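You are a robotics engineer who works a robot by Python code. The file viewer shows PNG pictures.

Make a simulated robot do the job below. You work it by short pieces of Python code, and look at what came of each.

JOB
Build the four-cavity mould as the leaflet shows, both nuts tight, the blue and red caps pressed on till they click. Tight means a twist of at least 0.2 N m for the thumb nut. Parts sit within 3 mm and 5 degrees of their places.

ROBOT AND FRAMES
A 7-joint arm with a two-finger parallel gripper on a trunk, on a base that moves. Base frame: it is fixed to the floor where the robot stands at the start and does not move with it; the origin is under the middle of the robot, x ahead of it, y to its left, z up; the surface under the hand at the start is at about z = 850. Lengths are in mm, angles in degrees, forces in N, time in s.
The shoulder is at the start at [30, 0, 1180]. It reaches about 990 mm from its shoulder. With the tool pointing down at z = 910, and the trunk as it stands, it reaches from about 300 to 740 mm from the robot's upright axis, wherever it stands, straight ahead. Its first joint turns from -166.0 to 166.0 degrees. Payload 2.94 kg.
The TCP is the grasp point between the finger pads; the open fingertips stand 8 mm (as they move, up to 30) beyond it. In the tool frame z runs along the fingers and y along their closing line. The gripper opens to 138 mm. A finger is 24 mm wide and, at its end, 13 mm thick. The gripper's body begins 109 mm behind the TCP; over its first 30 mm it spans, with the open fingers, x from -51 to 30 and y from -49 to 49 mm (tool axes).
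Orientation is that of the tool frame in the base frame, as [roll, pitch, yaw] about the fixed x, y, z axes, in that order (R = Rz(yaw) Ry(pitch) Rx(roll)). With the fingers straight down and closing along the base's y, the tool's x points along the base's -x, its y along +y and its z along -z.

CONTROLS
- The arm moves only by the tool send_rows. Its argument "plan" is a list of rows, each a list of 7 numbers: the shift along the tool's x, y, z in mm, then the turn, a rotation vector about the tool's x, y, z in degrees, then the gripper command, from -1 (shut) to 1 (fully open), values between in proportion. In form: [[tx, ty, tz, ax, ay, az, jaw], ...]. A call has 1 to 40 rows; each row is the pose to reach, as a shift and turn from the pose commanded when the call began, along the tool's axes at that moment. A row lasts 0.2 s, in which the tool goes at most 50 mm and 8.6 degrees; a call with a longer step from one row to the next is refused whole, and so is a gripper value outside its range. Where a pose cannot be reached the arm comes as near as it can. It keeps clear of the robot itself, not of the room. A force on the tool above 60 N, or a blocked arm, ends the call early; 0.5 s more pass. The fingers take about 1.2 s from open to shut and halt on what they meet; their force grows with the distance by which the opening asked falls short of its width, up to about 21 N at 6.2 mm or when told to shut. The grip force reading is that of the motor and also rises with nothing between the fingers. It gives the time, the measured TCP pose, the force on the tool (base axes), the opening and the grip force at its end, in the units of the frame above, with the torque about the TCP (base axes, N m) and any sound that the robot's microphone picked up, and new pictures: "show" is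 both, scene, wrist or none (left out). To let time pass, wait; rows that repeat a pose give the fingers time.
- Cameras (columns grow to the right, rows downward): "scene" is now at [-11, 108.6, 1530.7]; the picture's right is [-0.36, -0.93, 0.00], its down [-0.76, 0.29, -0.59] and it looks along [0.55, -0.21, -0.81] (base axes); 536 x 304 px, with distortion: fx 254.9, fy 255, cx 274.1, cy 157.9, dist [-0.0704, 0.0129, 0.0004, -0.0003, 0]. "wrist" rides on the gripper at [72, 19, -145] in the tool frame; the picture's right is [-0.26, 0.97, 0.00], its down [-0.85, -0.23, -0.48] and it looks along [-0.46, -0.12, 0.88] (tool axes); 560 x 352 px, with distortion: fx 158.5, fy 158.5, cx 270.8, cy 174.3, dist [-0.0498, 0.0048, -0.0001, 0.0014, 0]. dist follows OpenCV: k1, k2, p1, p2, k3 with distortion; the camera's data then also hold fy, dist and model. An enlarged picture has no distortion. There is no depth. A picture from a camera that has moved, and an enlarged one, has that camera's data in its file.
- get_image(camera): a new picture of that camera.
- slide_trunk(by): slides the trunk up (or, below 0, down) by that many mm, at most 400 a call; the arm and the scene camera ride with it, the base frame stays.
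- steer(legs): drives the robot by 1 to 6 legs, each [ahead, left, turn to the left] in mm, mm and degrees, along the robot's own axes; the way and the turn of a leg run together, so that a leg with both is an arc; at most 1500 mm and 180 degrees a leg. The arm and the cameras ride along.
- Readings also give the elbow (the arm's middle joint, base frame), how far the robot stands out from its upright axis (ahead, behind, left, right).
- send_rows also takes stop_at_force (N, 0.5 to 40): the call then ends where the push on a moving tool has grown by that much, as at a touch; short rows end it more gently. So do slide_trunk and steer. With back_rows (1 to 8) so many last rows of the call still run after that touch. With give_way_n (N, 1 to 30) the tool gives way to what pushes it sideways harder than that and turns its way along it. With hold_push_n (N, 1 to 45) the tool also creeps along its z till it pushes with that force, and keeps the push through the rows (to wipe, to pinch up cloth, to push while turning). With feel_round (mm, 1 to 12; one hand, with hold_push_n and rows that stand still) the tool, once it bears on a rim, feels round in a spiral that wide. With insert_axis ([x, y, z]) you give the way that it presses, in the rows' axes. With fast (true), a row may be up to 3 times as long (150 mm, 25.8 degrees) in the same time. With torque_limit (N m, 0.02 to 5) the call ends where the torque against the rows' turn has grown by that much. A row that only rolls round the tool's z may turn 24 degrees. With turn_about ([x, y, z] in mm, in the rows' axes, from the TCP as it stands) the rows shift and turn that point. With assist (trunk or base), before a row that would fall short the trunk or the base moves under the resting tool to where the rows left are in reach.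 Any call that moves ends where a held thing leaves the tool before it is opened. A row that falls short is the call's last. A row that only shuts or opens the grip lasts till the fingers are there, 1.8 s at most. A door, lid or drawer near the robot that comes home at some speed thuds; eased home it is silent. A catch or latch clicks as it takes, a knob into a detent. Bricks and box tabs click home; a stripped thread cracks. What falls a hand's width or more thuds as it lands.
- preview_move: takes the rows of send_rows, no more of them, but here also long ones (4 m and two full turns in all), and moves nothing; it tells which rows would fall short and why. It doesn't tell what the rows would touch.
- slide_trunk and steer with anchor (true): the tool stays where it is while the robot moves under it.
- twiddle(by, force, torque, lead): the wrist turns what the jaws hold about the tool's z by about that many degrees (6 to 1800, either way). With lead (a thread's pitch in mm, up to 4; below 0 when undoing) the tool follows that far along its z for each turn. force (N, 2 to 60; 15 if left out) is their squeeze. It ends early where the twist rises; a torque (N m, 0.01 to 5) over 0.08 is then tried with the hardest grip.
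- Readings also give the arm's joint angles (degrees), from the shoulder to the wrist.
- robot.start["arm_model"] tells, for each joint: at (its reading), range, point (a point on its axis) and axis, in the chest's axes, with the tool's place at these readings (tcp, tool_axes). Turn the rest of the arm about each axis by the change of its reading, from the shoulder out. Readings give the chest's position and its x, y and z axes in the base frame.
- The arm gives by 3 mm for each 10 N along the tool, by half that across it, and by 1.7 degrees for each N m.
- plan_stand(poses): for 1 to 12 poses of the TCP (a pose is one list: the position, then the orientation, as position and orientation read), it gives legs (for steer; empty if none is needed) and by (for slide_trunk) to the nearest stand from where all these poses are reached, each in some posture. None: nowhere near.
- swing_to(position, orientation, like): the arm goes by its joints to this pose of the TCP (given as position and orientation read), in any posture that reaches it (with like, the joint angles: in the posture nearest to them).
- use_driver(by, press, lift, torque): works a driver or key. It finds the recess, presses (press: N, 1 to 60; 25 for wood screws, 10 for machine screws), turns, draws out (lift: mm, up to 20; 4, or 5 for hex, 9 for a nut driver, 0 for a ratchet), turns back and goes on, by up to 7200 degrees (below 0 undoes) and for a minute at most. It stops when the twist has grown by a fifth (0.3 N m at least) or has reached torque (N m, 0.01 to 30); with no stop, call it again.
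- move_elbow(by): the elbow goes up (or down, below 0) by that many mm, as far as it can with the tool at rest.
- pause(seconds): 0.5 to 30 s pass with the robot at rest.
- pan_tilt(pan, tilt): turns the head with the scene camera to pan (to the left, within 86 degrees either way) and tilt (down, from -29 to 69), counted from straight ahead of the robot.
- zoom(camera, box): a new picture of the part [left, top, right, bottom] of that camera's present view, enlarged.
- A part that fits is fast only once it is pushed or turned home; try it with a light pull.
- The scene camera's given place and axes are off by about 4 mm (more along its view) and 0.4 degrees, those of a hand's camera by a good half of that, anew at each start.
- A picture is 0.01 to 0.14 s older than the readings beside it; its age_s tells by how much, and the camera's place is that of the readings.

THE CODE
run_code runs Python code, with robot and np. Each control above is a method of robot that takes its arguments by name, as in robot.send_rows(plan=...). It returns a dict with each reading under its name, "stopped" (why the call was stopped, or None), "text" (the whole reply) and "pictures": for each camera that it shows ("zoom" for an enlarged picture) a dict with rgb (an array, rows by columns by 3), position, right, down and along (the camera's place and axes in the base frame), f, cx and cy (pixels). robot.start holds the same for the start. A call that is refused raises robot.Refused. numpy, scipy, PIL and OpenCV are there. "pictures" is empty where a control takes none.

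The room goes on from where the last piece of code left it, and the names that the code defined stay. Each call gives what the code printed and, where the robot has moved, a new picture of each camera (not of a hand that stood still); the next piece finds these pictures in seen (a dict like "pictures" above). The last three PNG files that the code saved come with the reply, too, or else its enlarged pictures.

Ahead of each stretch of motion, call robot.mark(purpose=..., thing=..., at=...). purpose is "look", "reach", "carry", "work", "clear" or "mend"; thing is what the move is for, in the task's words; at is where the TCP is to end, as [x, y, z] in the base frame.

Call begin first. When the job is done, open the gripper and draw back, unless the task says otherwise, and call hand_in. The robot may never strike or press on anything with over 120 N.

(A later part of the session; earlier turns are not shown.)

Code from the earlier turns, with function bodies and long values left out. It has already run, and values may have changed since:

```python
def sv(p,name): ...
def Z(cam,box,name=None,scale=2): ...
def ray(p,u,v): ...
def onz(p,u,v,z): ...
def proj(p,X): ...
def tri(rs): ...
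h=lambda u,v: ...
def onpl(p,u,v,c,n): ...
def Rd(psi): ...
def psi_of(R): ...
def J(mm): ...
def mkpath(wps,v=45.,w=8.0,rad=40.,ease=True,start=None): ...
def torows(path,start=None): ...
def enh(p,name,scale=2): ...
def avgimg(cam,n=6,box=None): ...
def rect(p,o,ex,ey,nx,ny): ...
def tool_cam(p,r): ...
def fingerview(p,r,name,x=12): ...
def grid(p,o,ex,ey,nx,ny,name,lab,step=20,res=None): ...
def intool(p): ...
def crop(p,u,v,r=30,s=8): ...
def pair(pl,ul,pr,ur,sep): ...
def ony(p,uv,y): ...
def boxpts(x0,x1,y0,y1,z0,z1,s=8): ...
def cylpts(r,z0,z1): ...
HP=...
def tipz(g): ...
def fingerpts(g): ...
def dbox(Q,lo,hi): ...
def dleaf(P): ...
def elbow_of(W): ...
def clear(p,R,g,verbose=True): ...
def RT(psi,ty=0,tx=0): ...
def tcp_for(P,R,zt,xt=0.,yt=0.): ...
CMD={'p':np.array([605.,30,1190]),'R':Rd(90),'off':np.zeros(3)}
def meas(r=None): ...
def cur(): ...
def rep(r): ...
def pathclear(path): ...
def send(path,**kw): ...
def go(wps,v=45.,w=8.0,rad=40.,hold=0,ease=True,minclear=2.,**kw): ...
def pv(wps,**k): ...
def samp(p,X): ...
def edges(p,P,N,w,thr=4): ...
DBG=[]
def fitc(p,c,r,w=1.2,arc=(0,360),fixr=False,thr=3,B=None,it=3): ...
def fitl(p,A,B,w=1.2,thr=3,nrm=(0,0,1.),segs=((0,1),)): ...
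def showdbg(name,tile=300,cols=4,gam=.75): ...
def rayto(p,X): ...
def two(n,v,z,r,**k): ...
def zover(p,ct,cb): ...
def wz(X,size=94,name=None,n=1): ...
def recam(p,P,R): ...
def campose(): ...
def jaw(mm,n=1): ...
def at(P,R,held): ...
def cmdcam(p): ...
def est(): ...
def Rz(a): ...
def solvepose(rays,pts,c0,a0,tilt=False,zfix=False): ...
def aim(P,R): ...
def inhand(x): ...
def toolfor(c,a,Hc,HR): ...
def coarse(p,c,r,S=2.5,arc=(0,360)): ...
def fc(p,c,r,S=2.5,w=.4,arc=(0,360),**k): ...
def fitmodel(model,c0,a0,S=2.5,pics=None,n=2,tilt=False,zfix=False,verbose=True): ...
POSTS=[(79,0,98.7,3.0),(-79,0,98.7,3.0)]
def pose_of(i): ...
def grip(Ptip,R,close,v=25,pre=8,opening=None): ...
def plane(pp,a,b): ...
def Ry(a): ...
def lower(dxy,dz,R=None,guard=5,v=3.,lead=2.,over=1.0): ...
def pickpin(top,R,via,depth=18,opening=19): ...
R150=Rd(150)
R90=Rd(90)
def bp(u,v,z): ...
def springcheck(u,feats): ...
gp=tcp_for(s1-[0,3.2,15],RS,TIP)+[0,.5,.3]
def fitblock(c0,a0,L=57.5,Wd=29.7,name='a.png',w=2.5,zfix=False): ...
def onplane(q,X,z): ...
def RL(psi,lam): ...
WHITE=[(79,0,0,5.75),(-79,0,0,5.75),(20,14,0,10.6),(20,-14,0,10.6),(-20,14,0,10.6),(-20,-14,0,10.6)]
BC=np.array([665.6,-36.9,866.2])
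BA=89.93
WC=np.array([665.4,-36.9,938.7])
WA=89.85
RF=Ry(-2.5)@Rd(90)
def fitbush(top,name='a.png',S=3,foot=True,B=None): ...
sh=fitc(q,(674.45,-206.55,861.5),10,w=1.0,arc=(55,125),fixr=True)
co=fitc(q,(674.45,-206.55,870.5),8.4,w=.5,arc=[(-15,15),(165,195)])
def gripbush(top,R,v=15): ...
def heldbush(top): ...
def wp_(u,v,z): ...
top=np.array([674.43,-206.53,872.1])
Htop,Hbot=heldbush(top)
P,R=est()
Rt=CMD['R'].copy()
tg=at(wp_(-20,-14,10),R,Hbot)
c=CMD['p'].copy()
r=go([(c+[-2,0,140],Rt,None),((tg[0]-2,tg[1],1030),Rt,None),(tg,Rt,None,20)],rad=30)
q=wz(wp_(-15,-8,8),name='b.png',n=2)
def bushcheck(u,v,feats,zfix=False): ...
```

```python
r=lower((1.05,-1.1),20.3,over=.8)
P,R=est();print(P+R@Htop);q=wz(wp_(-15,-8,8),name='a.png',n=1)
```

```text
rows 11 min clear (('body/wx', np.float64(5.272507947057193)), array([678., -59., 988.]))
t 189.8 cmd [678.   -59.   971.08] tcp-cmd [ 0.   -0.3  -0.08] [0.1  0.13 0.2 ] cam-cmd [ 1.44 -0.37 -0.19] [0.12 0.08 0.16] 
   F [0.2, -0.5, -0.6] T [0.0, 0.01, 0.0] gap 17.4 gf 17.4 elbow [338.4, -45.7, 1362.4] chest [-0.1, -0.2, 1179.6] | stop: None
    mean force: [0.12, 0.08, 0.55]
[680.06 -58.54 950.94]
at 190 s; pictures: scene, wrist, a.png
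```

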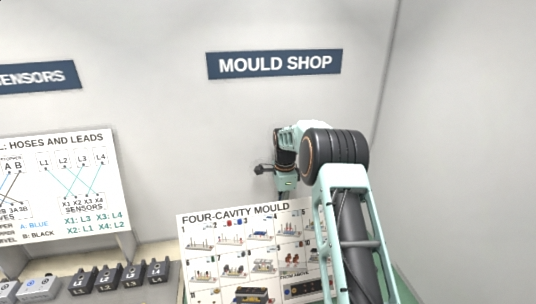

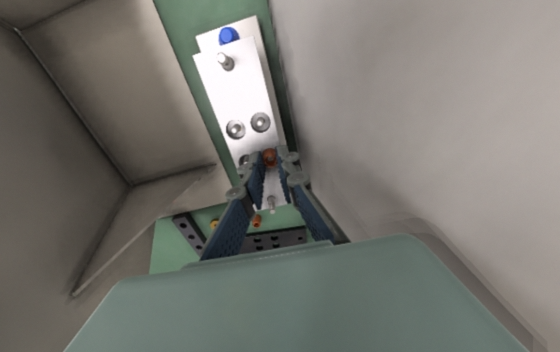

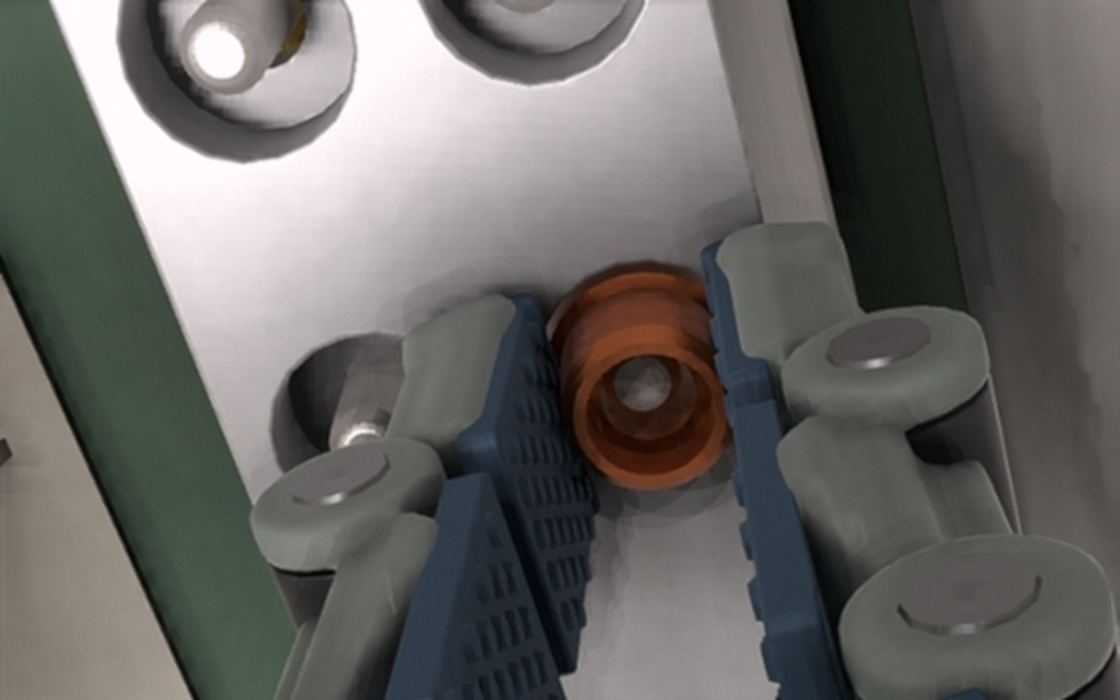

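```python
robot.mark(purpose='clear',thing='insert 1',at=[676,-59,1025])
r=jaw(22.5)
q=wz((608,-218,872),name='b.png',n=2);ci=fc(q,(608,-218.5,872.1),6.15,S=3.5,w=.6);print('insert 2',ci);DBG.clear()
top=np.array([ci[0][0],ci[0][1],872.0]);assert np.linalg.norm(top[:2]-[608,-218.5])<3
gp=tcp_for(top-[0,0,9.3],RF,29.2)+[-0.4,0,0.4]
robot.mark(purpose='reach',thing='insert 2',at=list(map(float,gp)))
c=CMD['p'].copy()
r=go([((c[0]-3,c[1],1025),CMD['R'],None),((gp[0]+8,gp[1],1020),RF,27),(gp+[0,0,45],RF,None),(gp+[0,0,8],RF,None,25),(gp,RF,None,10)],rad=30,hold=1)
r=jaw(9)
Htop,Hbot=heldbush(top)
```

```text
t 190.4 cmd [678.   -59.   971.08] tcp-cmd [ 0.1  -0.3   0.22] [ 0.1  -0.07  0.2 ] cam-cmd [ 1.59 -0.29  0.12] [0.11 0.06 0.16] 
   F [-0.3, -0.7, 1.5] T [0.01, 0.01, -0.01] gap 22.6 gf 0.0 elbow [338.4, -45.7, 1362.4] chest [-0.1, -0.2, 1179.6] | stop: None
    mean force: [0.16, -0.02, 0.61]
insert 2 (array([ 610.28, -221.15,  872.1 ]), 6.087332469484867, 'n90/90 mad0.02')
Traceback (most recent call last):
  File "code106", line 5, in <module>
    top=np.array([ci[0][0],ci[0][1],872.0]);assert np.linalg.norm(top[:2]-[608,-218.5])<3
                                                   ^^^^^^^^^^^^^^^^^^^^^^^^^^^^^^^^^^^^^^
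AssertionError
at 190 s; pictures: scene, wrist, b.png
```

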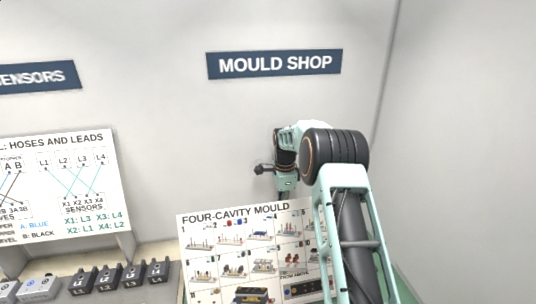

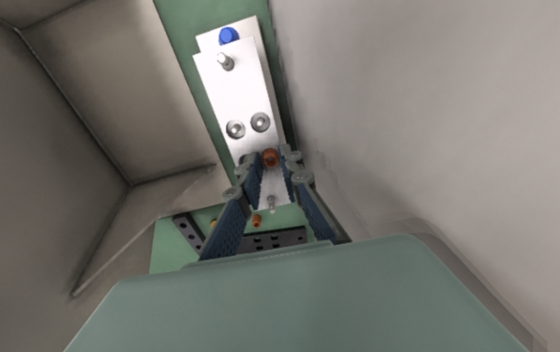

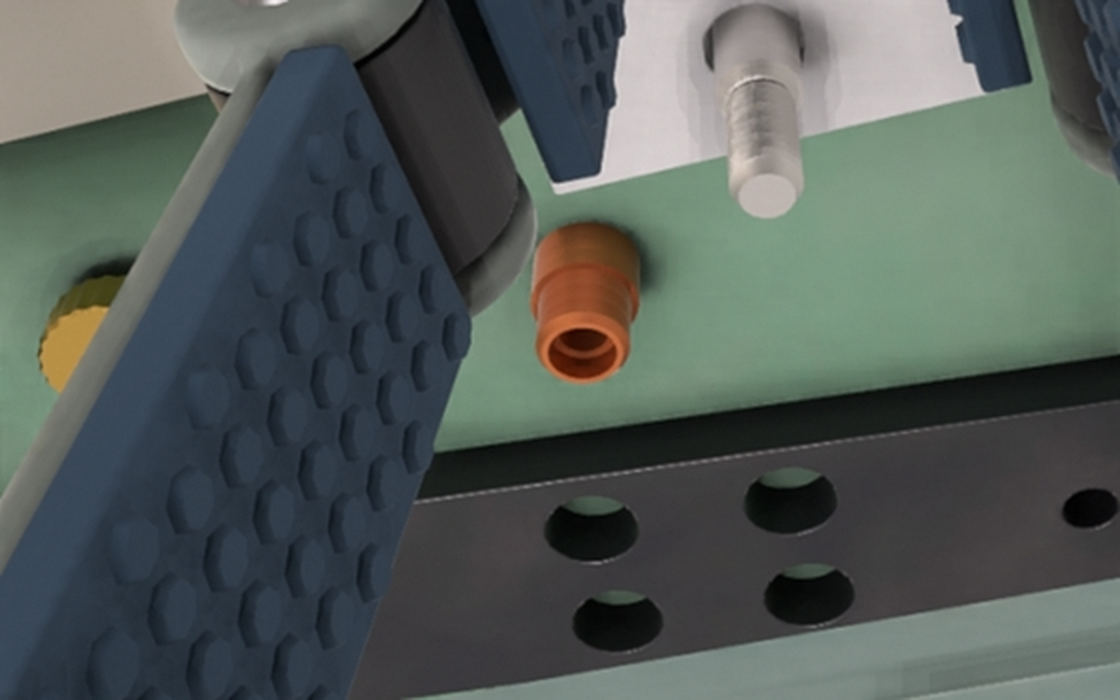

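```python
top=np.array([609.6,-220.7,872.0])
gp=tcp_for(top-[0,0,9.3],RF,29.2)+[-0.4,0,0.4]
robot.mark(purpose='reach',thing='insert 2',at=list(map(float,gp)))
c=CMD['p'].copy()
r=go([((c[0]-3,c[1],1025),CMD['R'],None),((gp[0]+8,gp[1],1020),RF,27),(gp+[0,0,45],RF,None),(gp+[0,0,8],RF,None,25),(gp,RF,None,10)],rad=30,hold=1)
r=jaw(9)
Htop,Hbot=heldbush(top)
```

```text
rows 12 min clear (('body/wx', np.float64(5.865457293134341)), array([677., -59., 982.]))
t 193.0 cmd [ 607.93 -220.7   892.27] tcp-cmd [0.37 1.3  0.23] [-0.1 -0.3 -0.1] cam-cmd [-0.12  0.06 -0.7 ] [-0.07 -0.1  -0.16] 
   F [0.1, 0.6, -0.8] T [0.0, -0.03, 0.03] gap 26.6 gf 0.0 elbow [316.0, -131.8, 1358.1] chest [0.4, -0.7, 1179.6] | stop: None
t 193.5 cmd [ 607.93 -220.7   892.27] tcp-cmd [0.47 1.2  0.33] [-0.2 -0.3 -0.1] cam-cmd [-0.17 -0.06 -0.59] [-0.08 -0.12 -0.16] 
   F [-0.7, 0.3, -0.4] T [0.01, -0.05, 0.0] gap 16.9 gf 16.1 elbow [316.0, -131.8, 1358.1] chest [0.4, -0.7, 1179.6] | stop: None
    mean force: [-0.28, -0.02, -0.17]
held (array([ 609.54, -220.45,  872.  ]), 6.11793377582664, 'n89/90 mad0.02')
[-0.27  0.5  20.19]
at 194 s; pictures: scene, wrist, a.png
```

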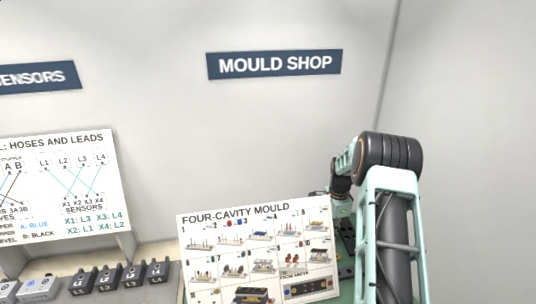

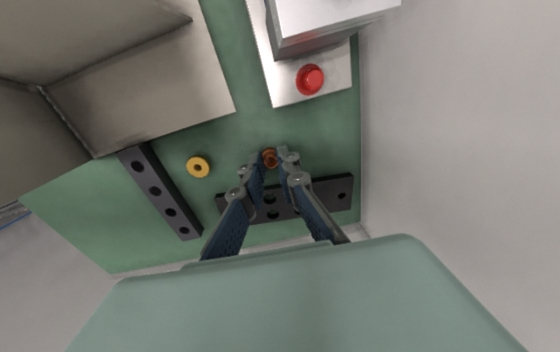

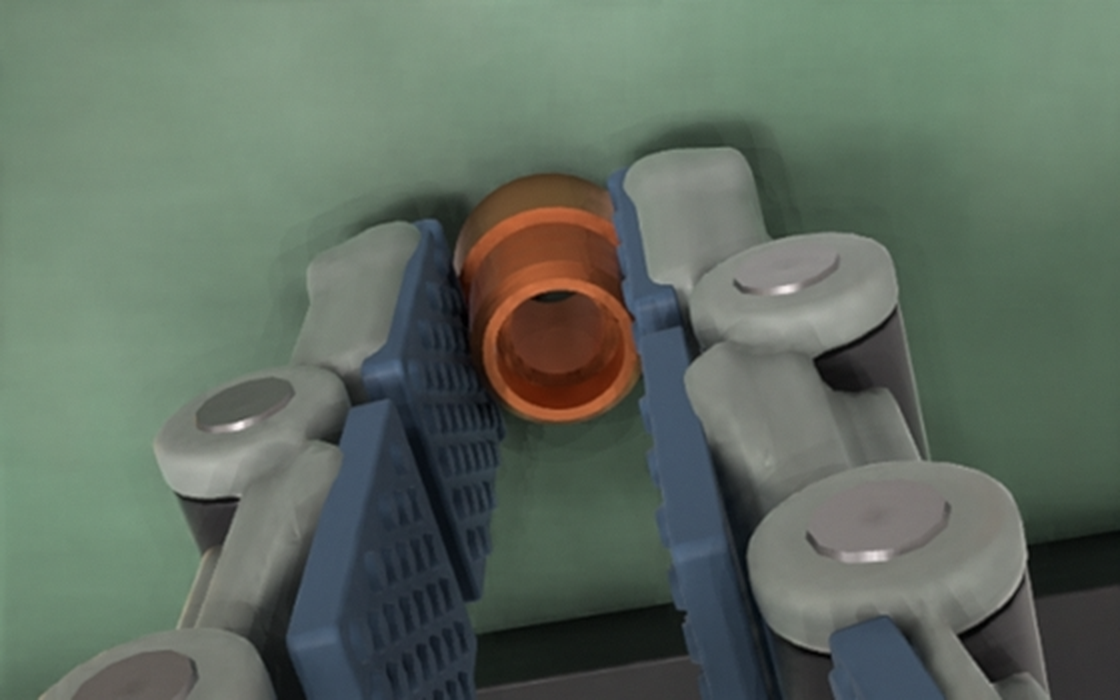

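```python
K16={'nut':wz((524,-207,858),name='b.png',n=3),'b1':wz((534,-285,860),n=2),'b2':wz((690,-302,860),n=2),'side':wz((665,-135,900),130,name='c.png')}
P,R=est();Rt=CMD['R'].copy();Hbot=R.T@(P+R@Htop-[0,0,23.5]-P)
tg=at(wp_(20,-14,10),R,Hbot)-[0.6,0,-0.6]
robot.mark(purpose='carry',thing='insert 2',at=list(map(float,tg-[0,0,21])))
c=CMD['p'].copy()
r=go([(c+[10,0,140],Rt,None),((tg[0]-4,tg[1],1030),Rt,None),(tg,Rt,None,20)],rad=30)
ci,cb,pk=bushcheck(20,-14,[(20,14,0,10.65,dict(arc=(70,230))),(79,0,26.2,3.0),(-79,0,26.2,3.0),(116,0,-55,6.2),(20,-14,0,10.65,dict(arc=(50,130),fixr=True,S=1.2))])
```

```text
rows 12 min clear (('body/wx', np.float64(5.730006716840194)), array([677., -17., 993.]))
t 196.3 cmd [677.4  -16.62 992.94] tcp-cmd [ 0.5   0.72 -0.54] [-0.2 -0.3 -0.1] cam-cmd [ 0.18  0.28 -0.88] [-0.15 -0.22 -0.26] 
   F [0.3, 0.1, -0.1] T [0.03, -0.02, -0.01] gap 16.9 gf 16.3 elbow [331.4, -27.8, 1378.4] chest [-0.8, -0.5, 1178.4] | stop: None
pred [679.21 -16.45 972.09] [679.23 -16.47 948.59] 
seen (array([679.18, -16.5 , 972.09]), 6.135120071056734, 'n89/90 mad0.02') (array([679.12, -16.52, 949.09]), 10.0, 'n24/24 mad0.02')
   (20, 14, 0) [651.92 -16.94 938.7 ] 10.68 n39/40 mad0.04
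   (79, 0, 26.2) [666.06  42.14 964.9 ] 3.0 n90/90 mad0.02
   (-79, 0, 26.2) [ 665.9  -116.01  964.9 ] 2.98 n90/90 mad0.02
   (116, 0, -55) [666.16  78.97 883.7 ] 6.18 n90/90 mad0.02
   (20, -14, 0) [679.95 -17.16 938.7 ] 10.65 n20/20 mad0.03
 pose [665.96 -36.98 938.75  89.92  -0.    -0.  ] res 0.14
pocket [679.99 -17.   938.75]
at 196 s; pictures: scene, wrist, b.png, c.png, a.png
```

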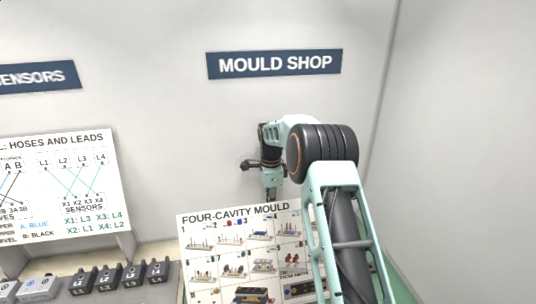

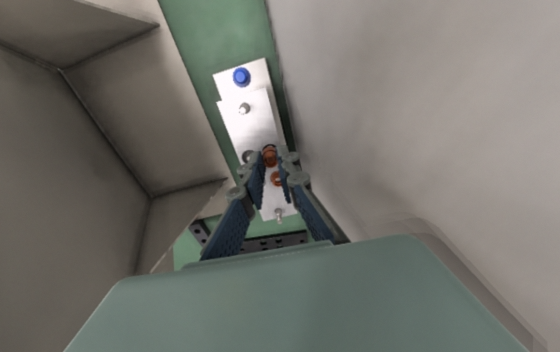

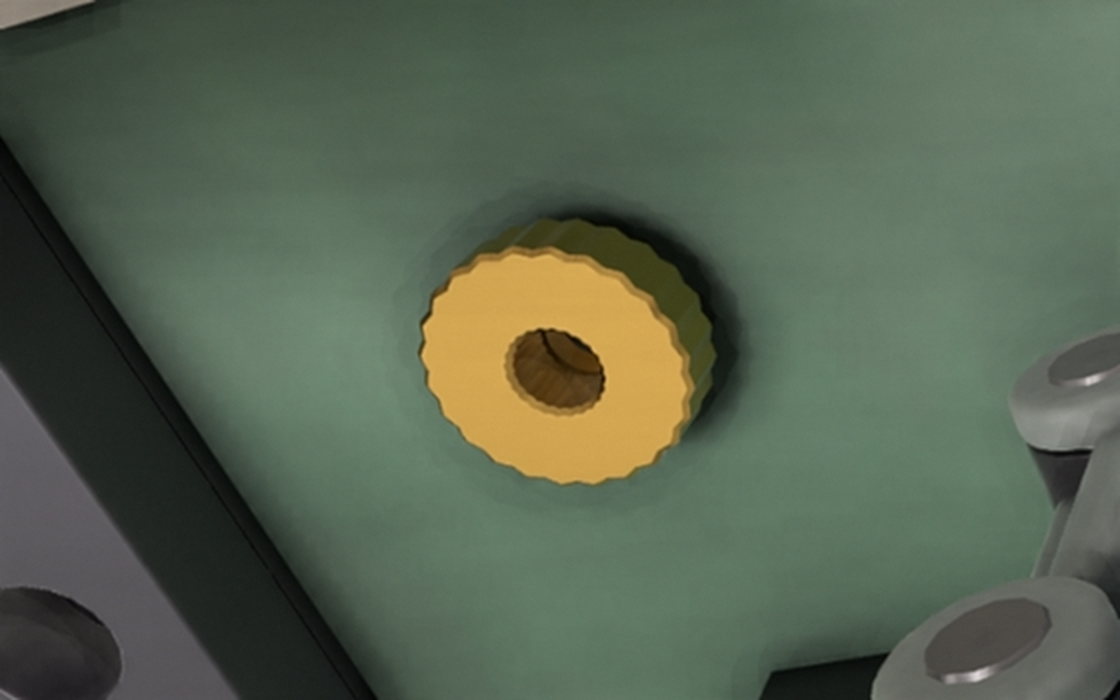

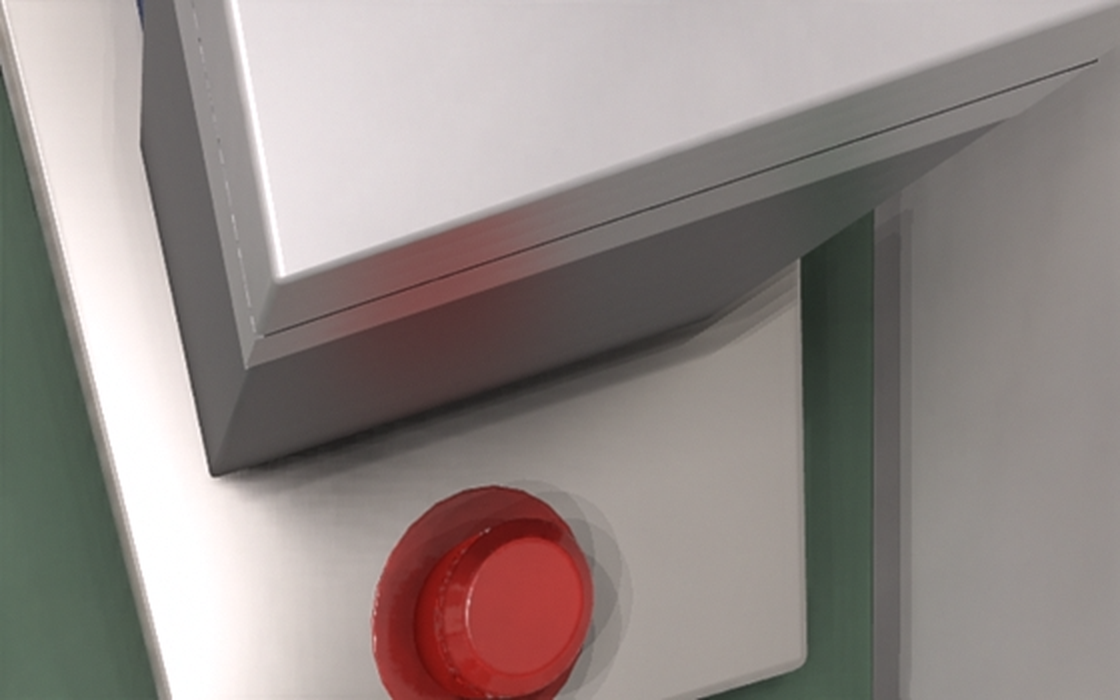

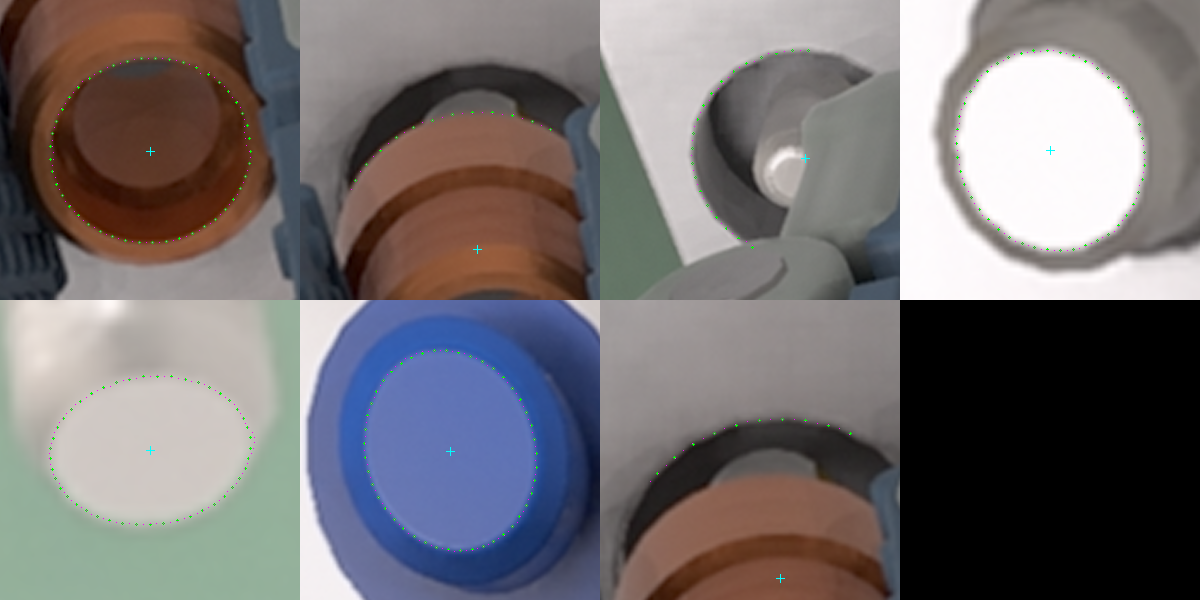

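```python
import inspect
for k,v in HP.items(): print(k,np.array(v).min(0),np.array(v).max(0))
```

```text
body [ -31.  -49. -182.] [  31.   49. -105.]
rear [ -52.  -30. -168.] [ -31.   30. -110.]
cam [  62.69    2.05 -181.88] [ 102.59   41.95 -142.28]
strut [  31.    0. -186.] [  70.   30. -150.]
wrist [ -40.  -40. -308.] [  40.   40. -188.]
at 196 s; pictures: none, as the robot has not moved
```

```python
robot.mark(purpose='carry',thing='copper insert',at=[678,-17.2,971])
r=lower((0.6,-0.55),21.2,over=.8)
P,R=est();print(P+R@Htop,P+R@Hbot)
t0=P+R@Htop;q=wz(t0,n=2);print(fc(q,t0,6.15,S=1.5,w=.5));showdbg('a.png')
```

```text
rows 11 min clear (('body/wx', np.float64(5.130006716840171)), array([678., -17., 989.]))
t 198.6 cmd [678.   -17.17 970.94] tcp-cmd [-0.1   0.57  2.46] [-0.2 -0.3 -0.1] cam-cmd [0.73 1.38 0.01] [-0.05 -0.12 -0.17] 
   F [0.2, 0.1, 0.5] T [-0.01, -0.01, 0.0] gap 16.9 gf 15.9 elbow [334.5, -24.2, 1368.1] chest [-1.0, -0.5, 1178.4] | stop: None
    mean force: [-0.18, 0.02, 0.91]
[679.77 -16.51 952.03] [679.77 -16.5  928.53]
(array([679.71, -16.55, 952.03]), 6.129082177921754, 'n88/90 mad0.02')
at 199 s; pictures: scene, wrist, a.png
```

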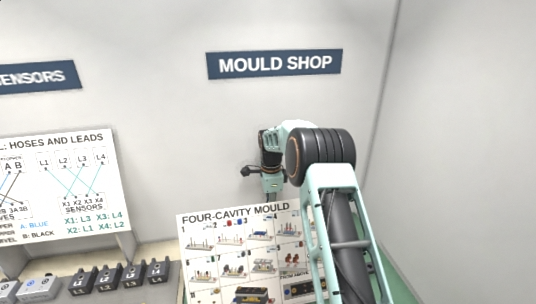

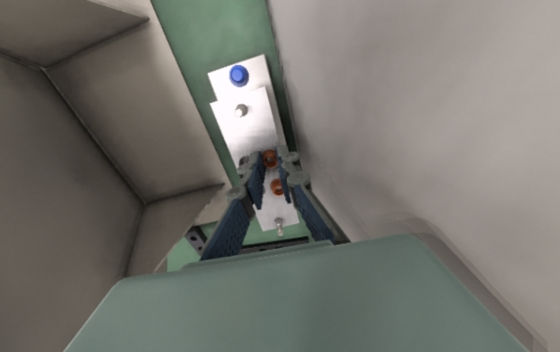

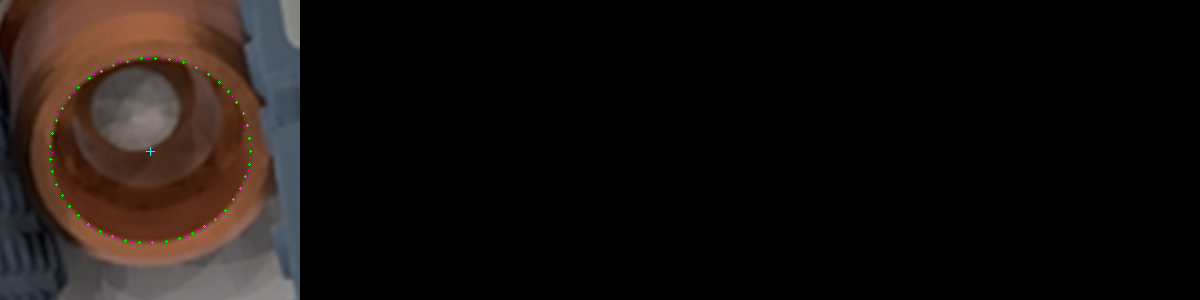

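```python
DBG.clear()
robot.mark(purpose='clear',thing='copper insert',at=[676,-17,1030])
r=jaw(22.5)
P,R=est();t0=np.array([679.7,-16.6,951.]);q=wz(t0,n=2,name='b.png');print(fc(q,t0,6.15,S=1.5,w=.5));
t1=wp_(-20,-14,951.);print(t1)
q1=wz(t1,n=2);print(fc(q1,t1,6.15,S=1.5,w=.5));showdbg('a.png');DBG.clear()
print(WHITE)
```

```text
t 199.2 cmd [678.   -17.17 970.94] tcp-cmd [0.1  0.47 2.36] [-0.1 -0.3 -0.1] cam-cmd [ 0.89  1.35 -0.13] [-0.02 -0.14 -0.18] 
   F [0.7, -0.6, 1.9] T [0.02, 0.0, -0.03] gap 22.1 gf 0.1 elbow [334.5, -24.2, 1368.1] chest [-1.0, -0.5, 1178.4] | stop: None
    mean force: [0.13, 0.07, 1.65]
(array([679.6 , -16.91, 951.  ]), 6.1599008474650745, 'n90/90 mad0.01')
[ 679.35  -56.94 1889.7 ]
(array([ 680.01,  -55.61, 1889.7 ]), 6.153329977313557, 'n1/90 mad0.00')
[(79, 0, 0, 5.75), (-79, 0, 0, 5.75), (20, 14, 0, 10.6), (20, -14, 0, 10.6), (-20, 14, 0, 10.6), (-20, -14, 0, 10.6)]
at 199 s; pictures: scene, wrist, b.png, a.png
```

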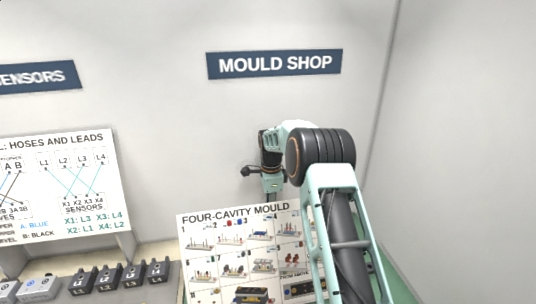

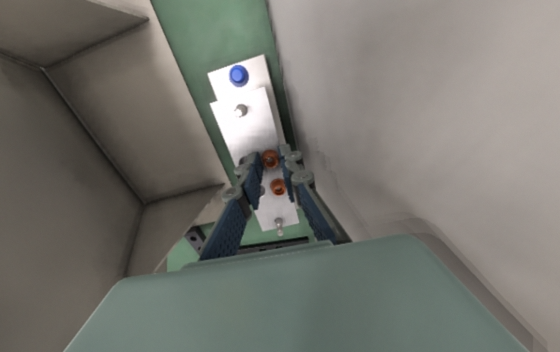

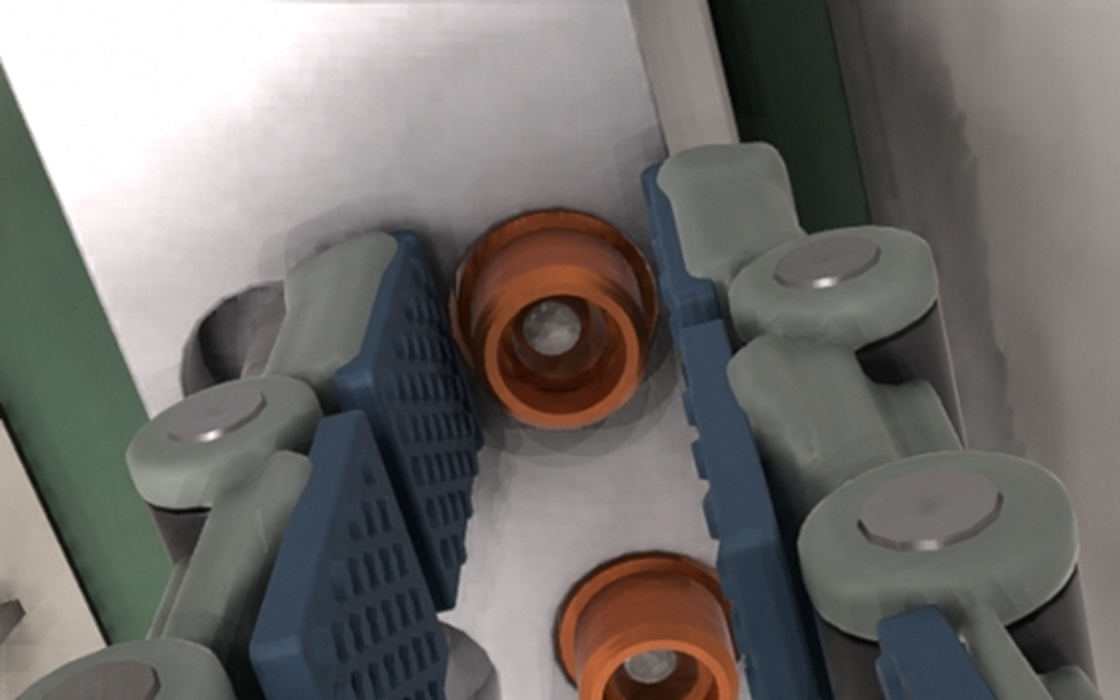

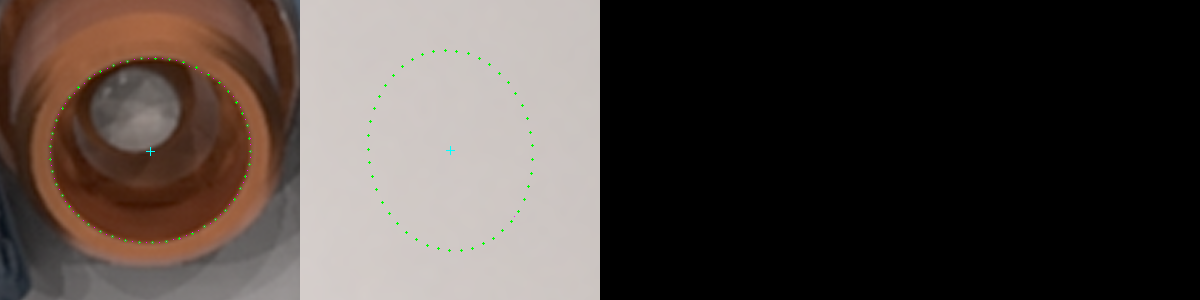

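```python
print(R150)
topA=np.array([363,252,871.])
hov=tcp_for(topA+[0,0,16],R150,30)
print(hov)
wps=[(CMD['p']+[-1,0,22],None,None,15),(np.array([668,-15,1060.]),R90,None),(np.array([630,110,1190.]),Rd(110),30),(np.array([470,200,1190.]),Rd(135),30),(np.array([352,248,1020.]),R150,32),(hov,R150,32,30)]
pv(wps)
```

```text
[[-0.87  0.5   0.  ]
 [ 0.5   0.87  0.  ]
 [ 0.    0.   -1.  ]]
[363. 252. 917.]
(('body/wx', np.float64(5.298505508422636)), array([678., -17., 975.]))
21 every row is in reach
at 199 s; pictures: scene, wrist
```

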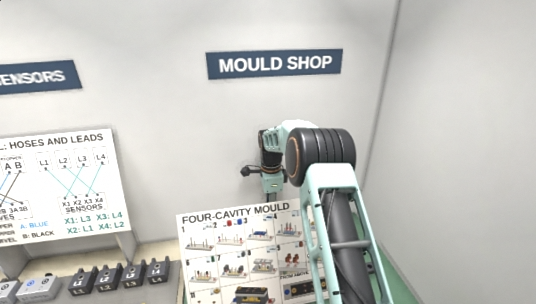

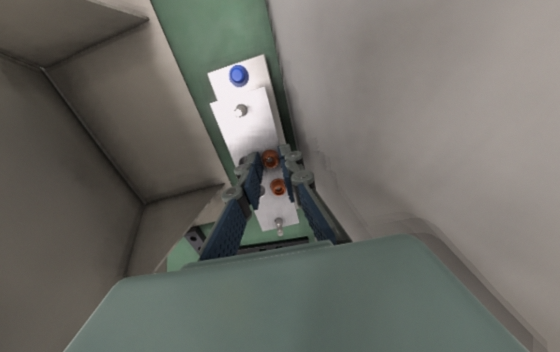

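```python
robot.mark(purpose='reach',thing='copper insert',at=[363,252,891])
r=go(wps,hold=1)
cA,q=fitbush(topA);showdbg('b.png');DBG.clear()
```

```text
rows 22 min clear (('body/wx', np.float64(5.298505508422636)), array([678., -17., 975.]))
t 204.0 cmd [363. 252. 917.] tcp-cmd [-0.3 -0.4 -1.7] [-0.17  0.1  -0.2 ] cam-cmd [ 1.38 -0.27 -0.75] [-0.23  0.17 -0.38] 
   F [0.2, -0.8, 0.5] T [-0.01, -0.02, 0.01] gap 31.6 gf 0.0 elbow [231.2, 84.8, 1467.4] chest [-0.9, -0.5, 1178.7] | stop: None
in (array([362.71, 251.34, 871.  ]), 6.150326668209027, 'n75/90 mad0.02') out (array([362.71, 251.36, 871.  ]), 7.354981840601928, 'n30/30 mad0.01')
foot (array([364.57, 249.15, 849.  ]), 10.0, 'n23/23 mad0.04') top over foot [364.68 249.25 863.51]
at 204 s; pictures: scene, wrist, a.png, b.png
```

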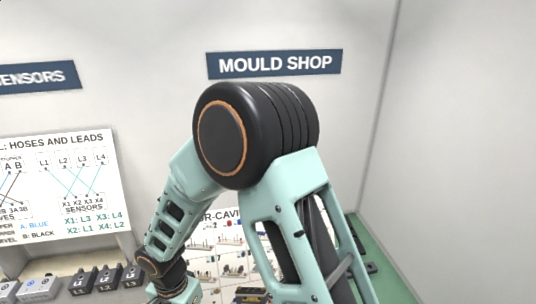

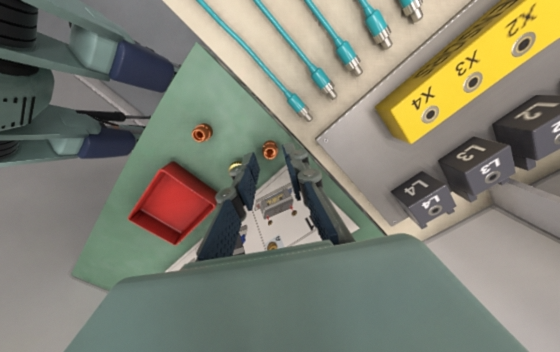

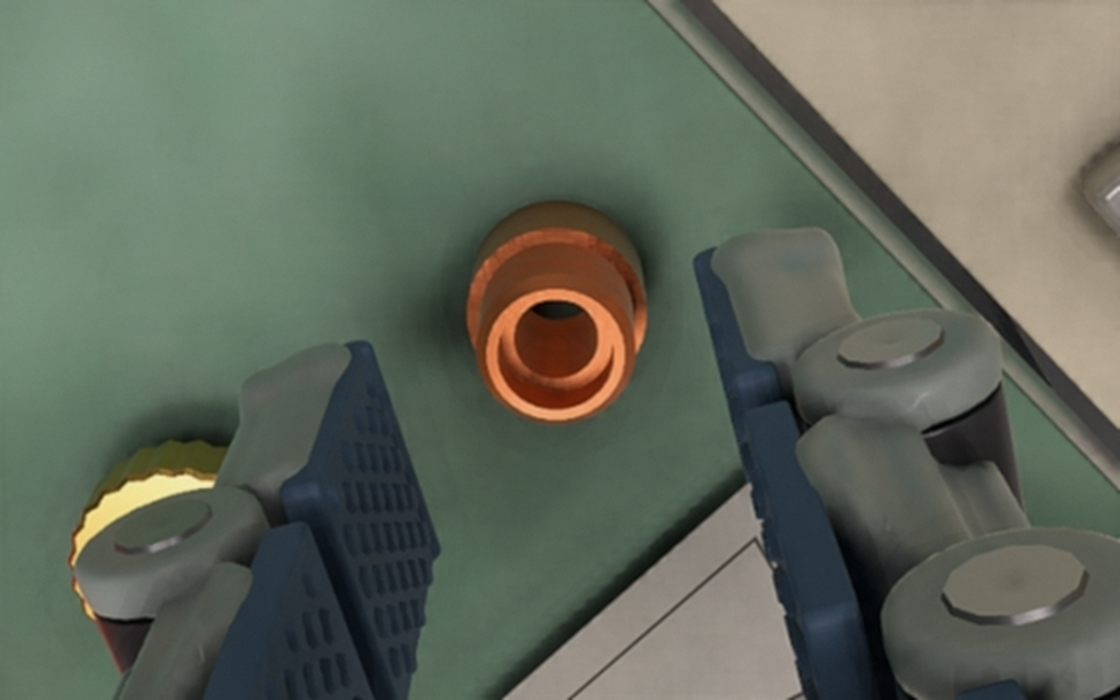

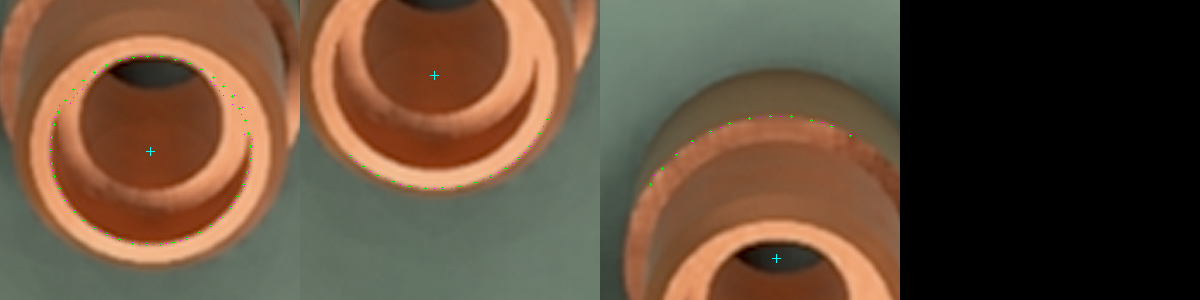

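```python
r=gripbush(cA,R150)
Htop,Hbot=heldbush(cA)
```

```text
rows 5 min clear (('fing/leaf', np.float64(11.707201310818235)), array([362., 252., 892.]))
t 205.1 cmd [362.18 251.68 892.12] tcp-cmd [ 0.52 -0.18 -1.02] [-0.29  0.18 -0.19] cam-cmd [ 1.64  0.42 -3.23] [-0.3   0.35 -0.27] 
   F [0.3, 0.2, -0.7] T [-0.01, -0.02, -0.01] gap 31.6 gf 0.1 elbow [245.8, 96.2, 1453.8] chest [-0.9, -0.5, 1178.7] | stop: None
t 205.9 cmd [362.18 251.68 892.12] tcp-cmd [ 0.62  0.02 -1.12] [-0.13 -0.14 -0.19] cam-cmd [ 1.23  1.13 -1.52] [-0.03 -0.03 -0.26] 
   F [-0.3, -0.4, 0.3] T [0.01, 0.01, 0.02] gap 17.1 gf 16.3 elbow [241.8, 96.8, 1455.6] chest [-0.9, -0.5, 1178.7] | stop: None
    mean force: [-0.22, -0.05, -0.32]
held (array([363.12, 252.36, 871.  ]), 6.1732335483530925, 'n82/90 mad0.03')
[ 0.08  0.02 19.8 ]
at 206 s; pictures: scene, wrist, a.png
```

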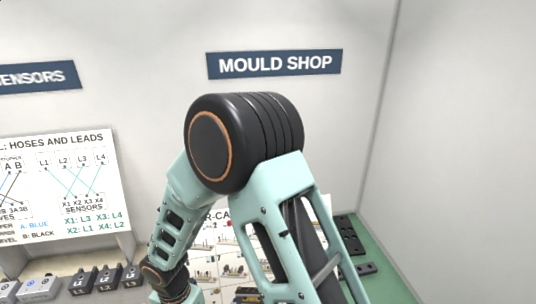

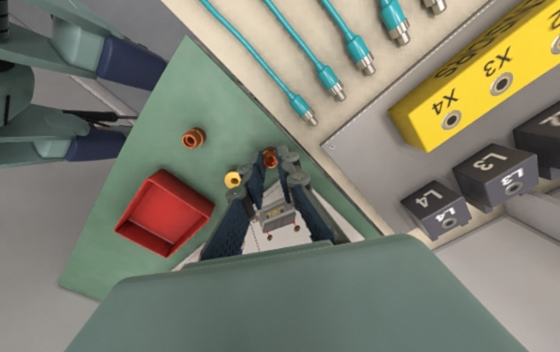

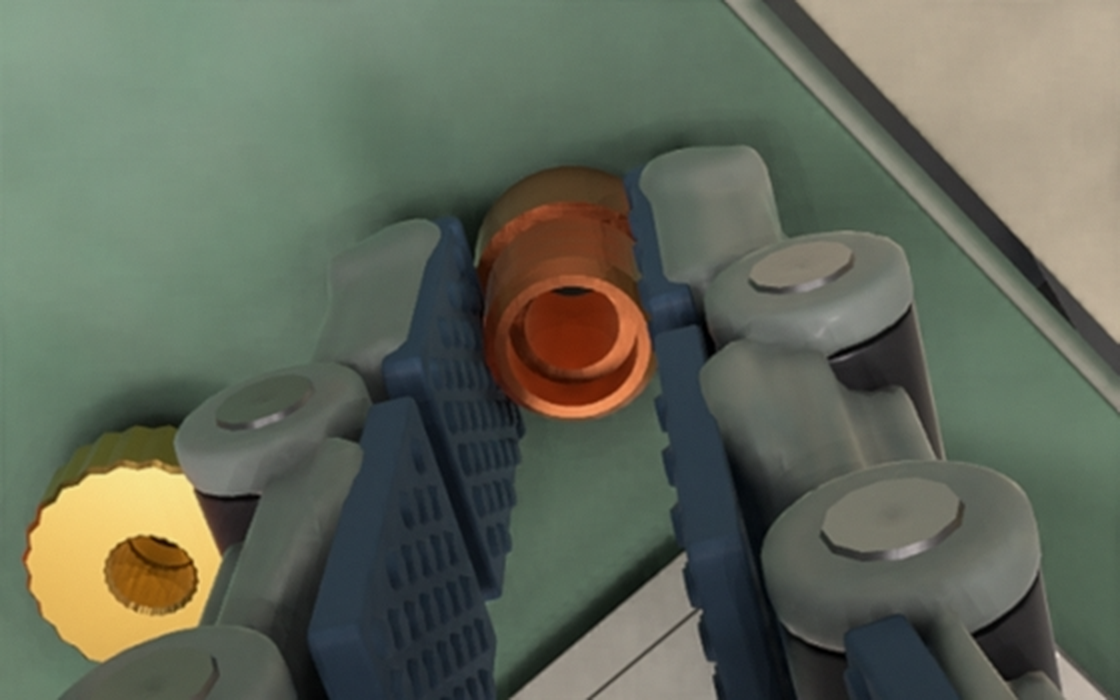

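```python
K17={}
K17['nutF']=wz([353,199,857],size=94,name='b.png',n=2)
K17['bushB']=wz([285,209,871],n=2)
print('nutF bore',fc(K17['nutF'],[353,199,859],4.9,S=3,w=.5))
cB=fc(K17['bushB'],[285,209,871],6.15,S=3,w=.5);print('bushB',cB);DBG.clear()
HP['held']=boxpts(-10,10,-10,10,19,44)
pk=wp_(-20,14,0);tg=at(pk+[0,0,10],R150,Hbot);print(pk,tg)
wps=[(CMD['p']+[0,0,15],None,None,20),(np.array([350,248,1020.]),R150,None),(np.array([470,190,1195.]),R150,None),(np.array([615,80,1195.]),R150,None),(np.array([tg[0]+3,tg[1]+4,1080.]),R150,None),(tg+[0,0,30],R150,None,35),(tg,R150,None,15)]
pv(wps)
```

```text
nutF bore (array([353.58, 197.42, 859.  ]), 5.026078500701803, 'n90/90 mad0.04')
bushB (array([285.8 , 208.78, 871.  ]), 6.1698870869433176, 'n88/90 mad0.01')
[651.35 -56.86 938.7 ] [651.41 -56.92 992.  ]
(('held/leaf', np.float64(14.41897032865745)), array([362., 252., 897.]))
22 every row is in reach
at 206 s; pictures: scene, wrist, b.png
```

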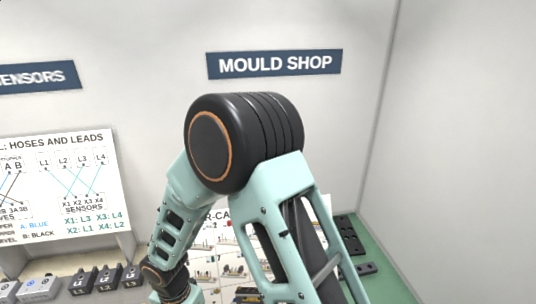

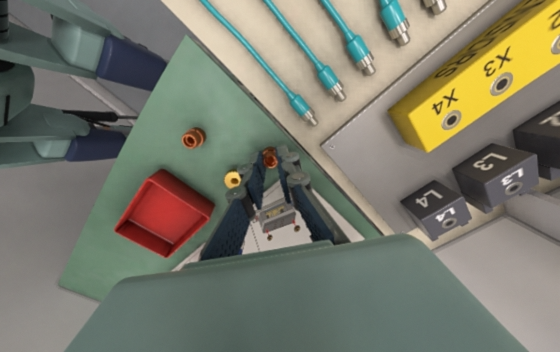

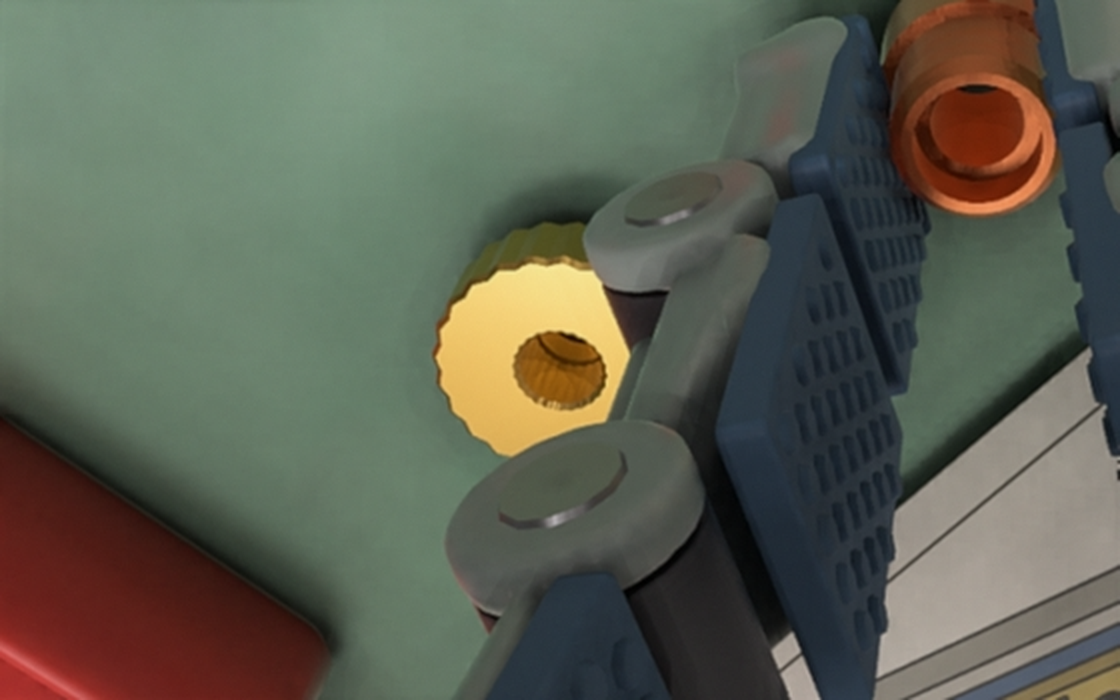

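```python
robot.mark(purpose='carry',thing='copper insert',at=[651.4,-56.9,970])
r=go(wps,hold=2)
q=wz(pk+[0,10,5],size=140,name='b.png')
```

```text
rows 24 min clear (('held/leaf', np.float64(14.41897032865745)), array([362., 252., 897.]))
t 210.8 cmd [651.41 -56.92 992.  ] tcp-cmd [ 0.59  1.02 -0.2 ] [-0.31  0.06 -0.  ] cam-cmd [ 1.86  0.44 -0.61] [-0.15  0.06  0.07] 
   F [0.4, -0.2, -0.3] T [0.01, 0.01, -0.01] gap 17.1 gf 16.8 elbow [319.6, -63.0, 1386.6] chest [-0.8, -0.5, 1178.7] | stop: None
    mean force: [-0.09, -0.05, -0.54]
at 211 s; pictures: scene, wrist, b.png
```

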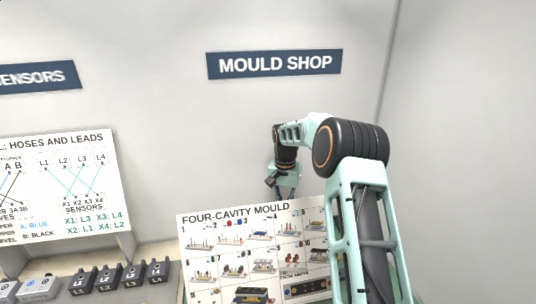

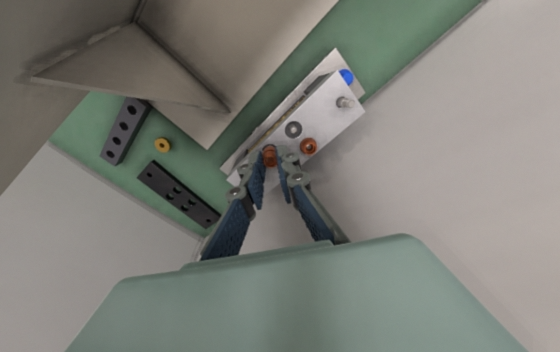

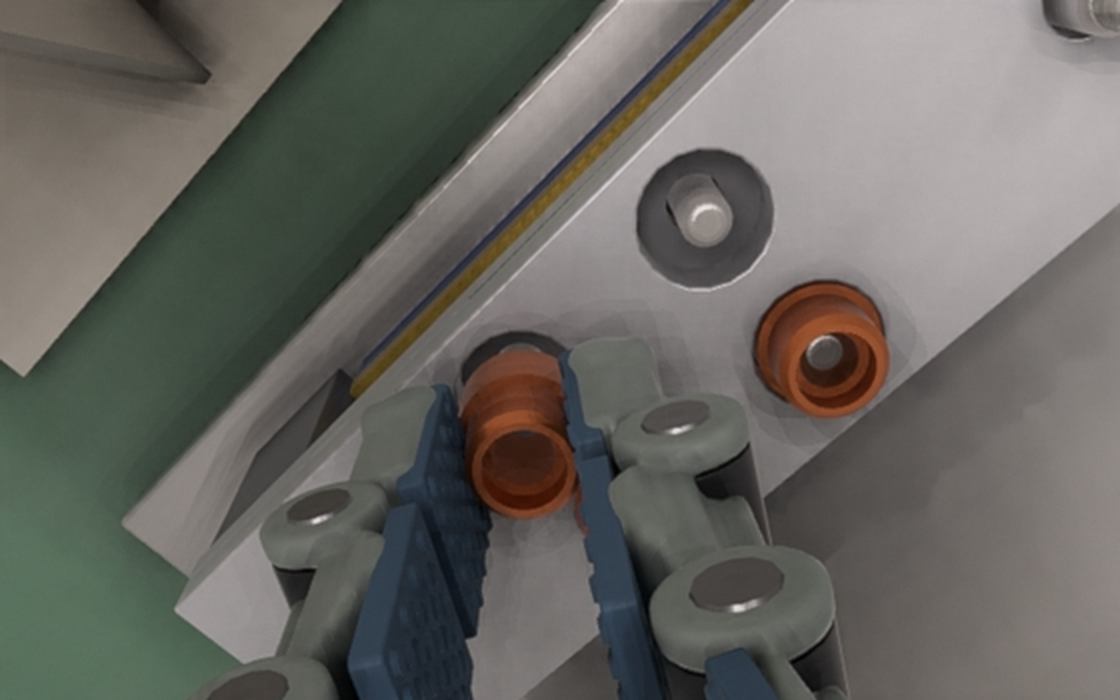

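```python
feats=[(20,14,0,10.6),(-20,14,0,10.6,dict(arc=(125,205),fixr=True,S=1.5,w=.5)),(79,0,0,5.75,dict(arc=(180,330),fixr=True,S=1.5,w=.5))]
ci,cb,pk_=bushcheck(-20,14,feats,zfix=True);DBG.clear()
```

```text
pred [652.55 -56.21 971.79] [652.53 -56.31 948.29] 
seen (array([652.6 , -56.21, 971.79]), 6.170548194997018, 'n90/90 mad0.01') (array([652.38, -56.28, 948.79]), 10.0, 'n22/24 mad0.02')
   (20, 14, 0) [652.85 -17.06 938.7 ] 10.62 n90/90 mad0.04
   (-20, 14, 0) [652.63 -57.13 938.7 ] 10.6 n20/20 mad0.02
   (79, 0, 0) [667.06  41.76 938.7 ] 5.75 n38/38 mad0.03
 pose [666.73 -37.18 938.7   89.75  -0.     0.  ] res 0.06
pocket [652.65 -57.12 938.7 ]
at 211 s; pictures: a.png
```

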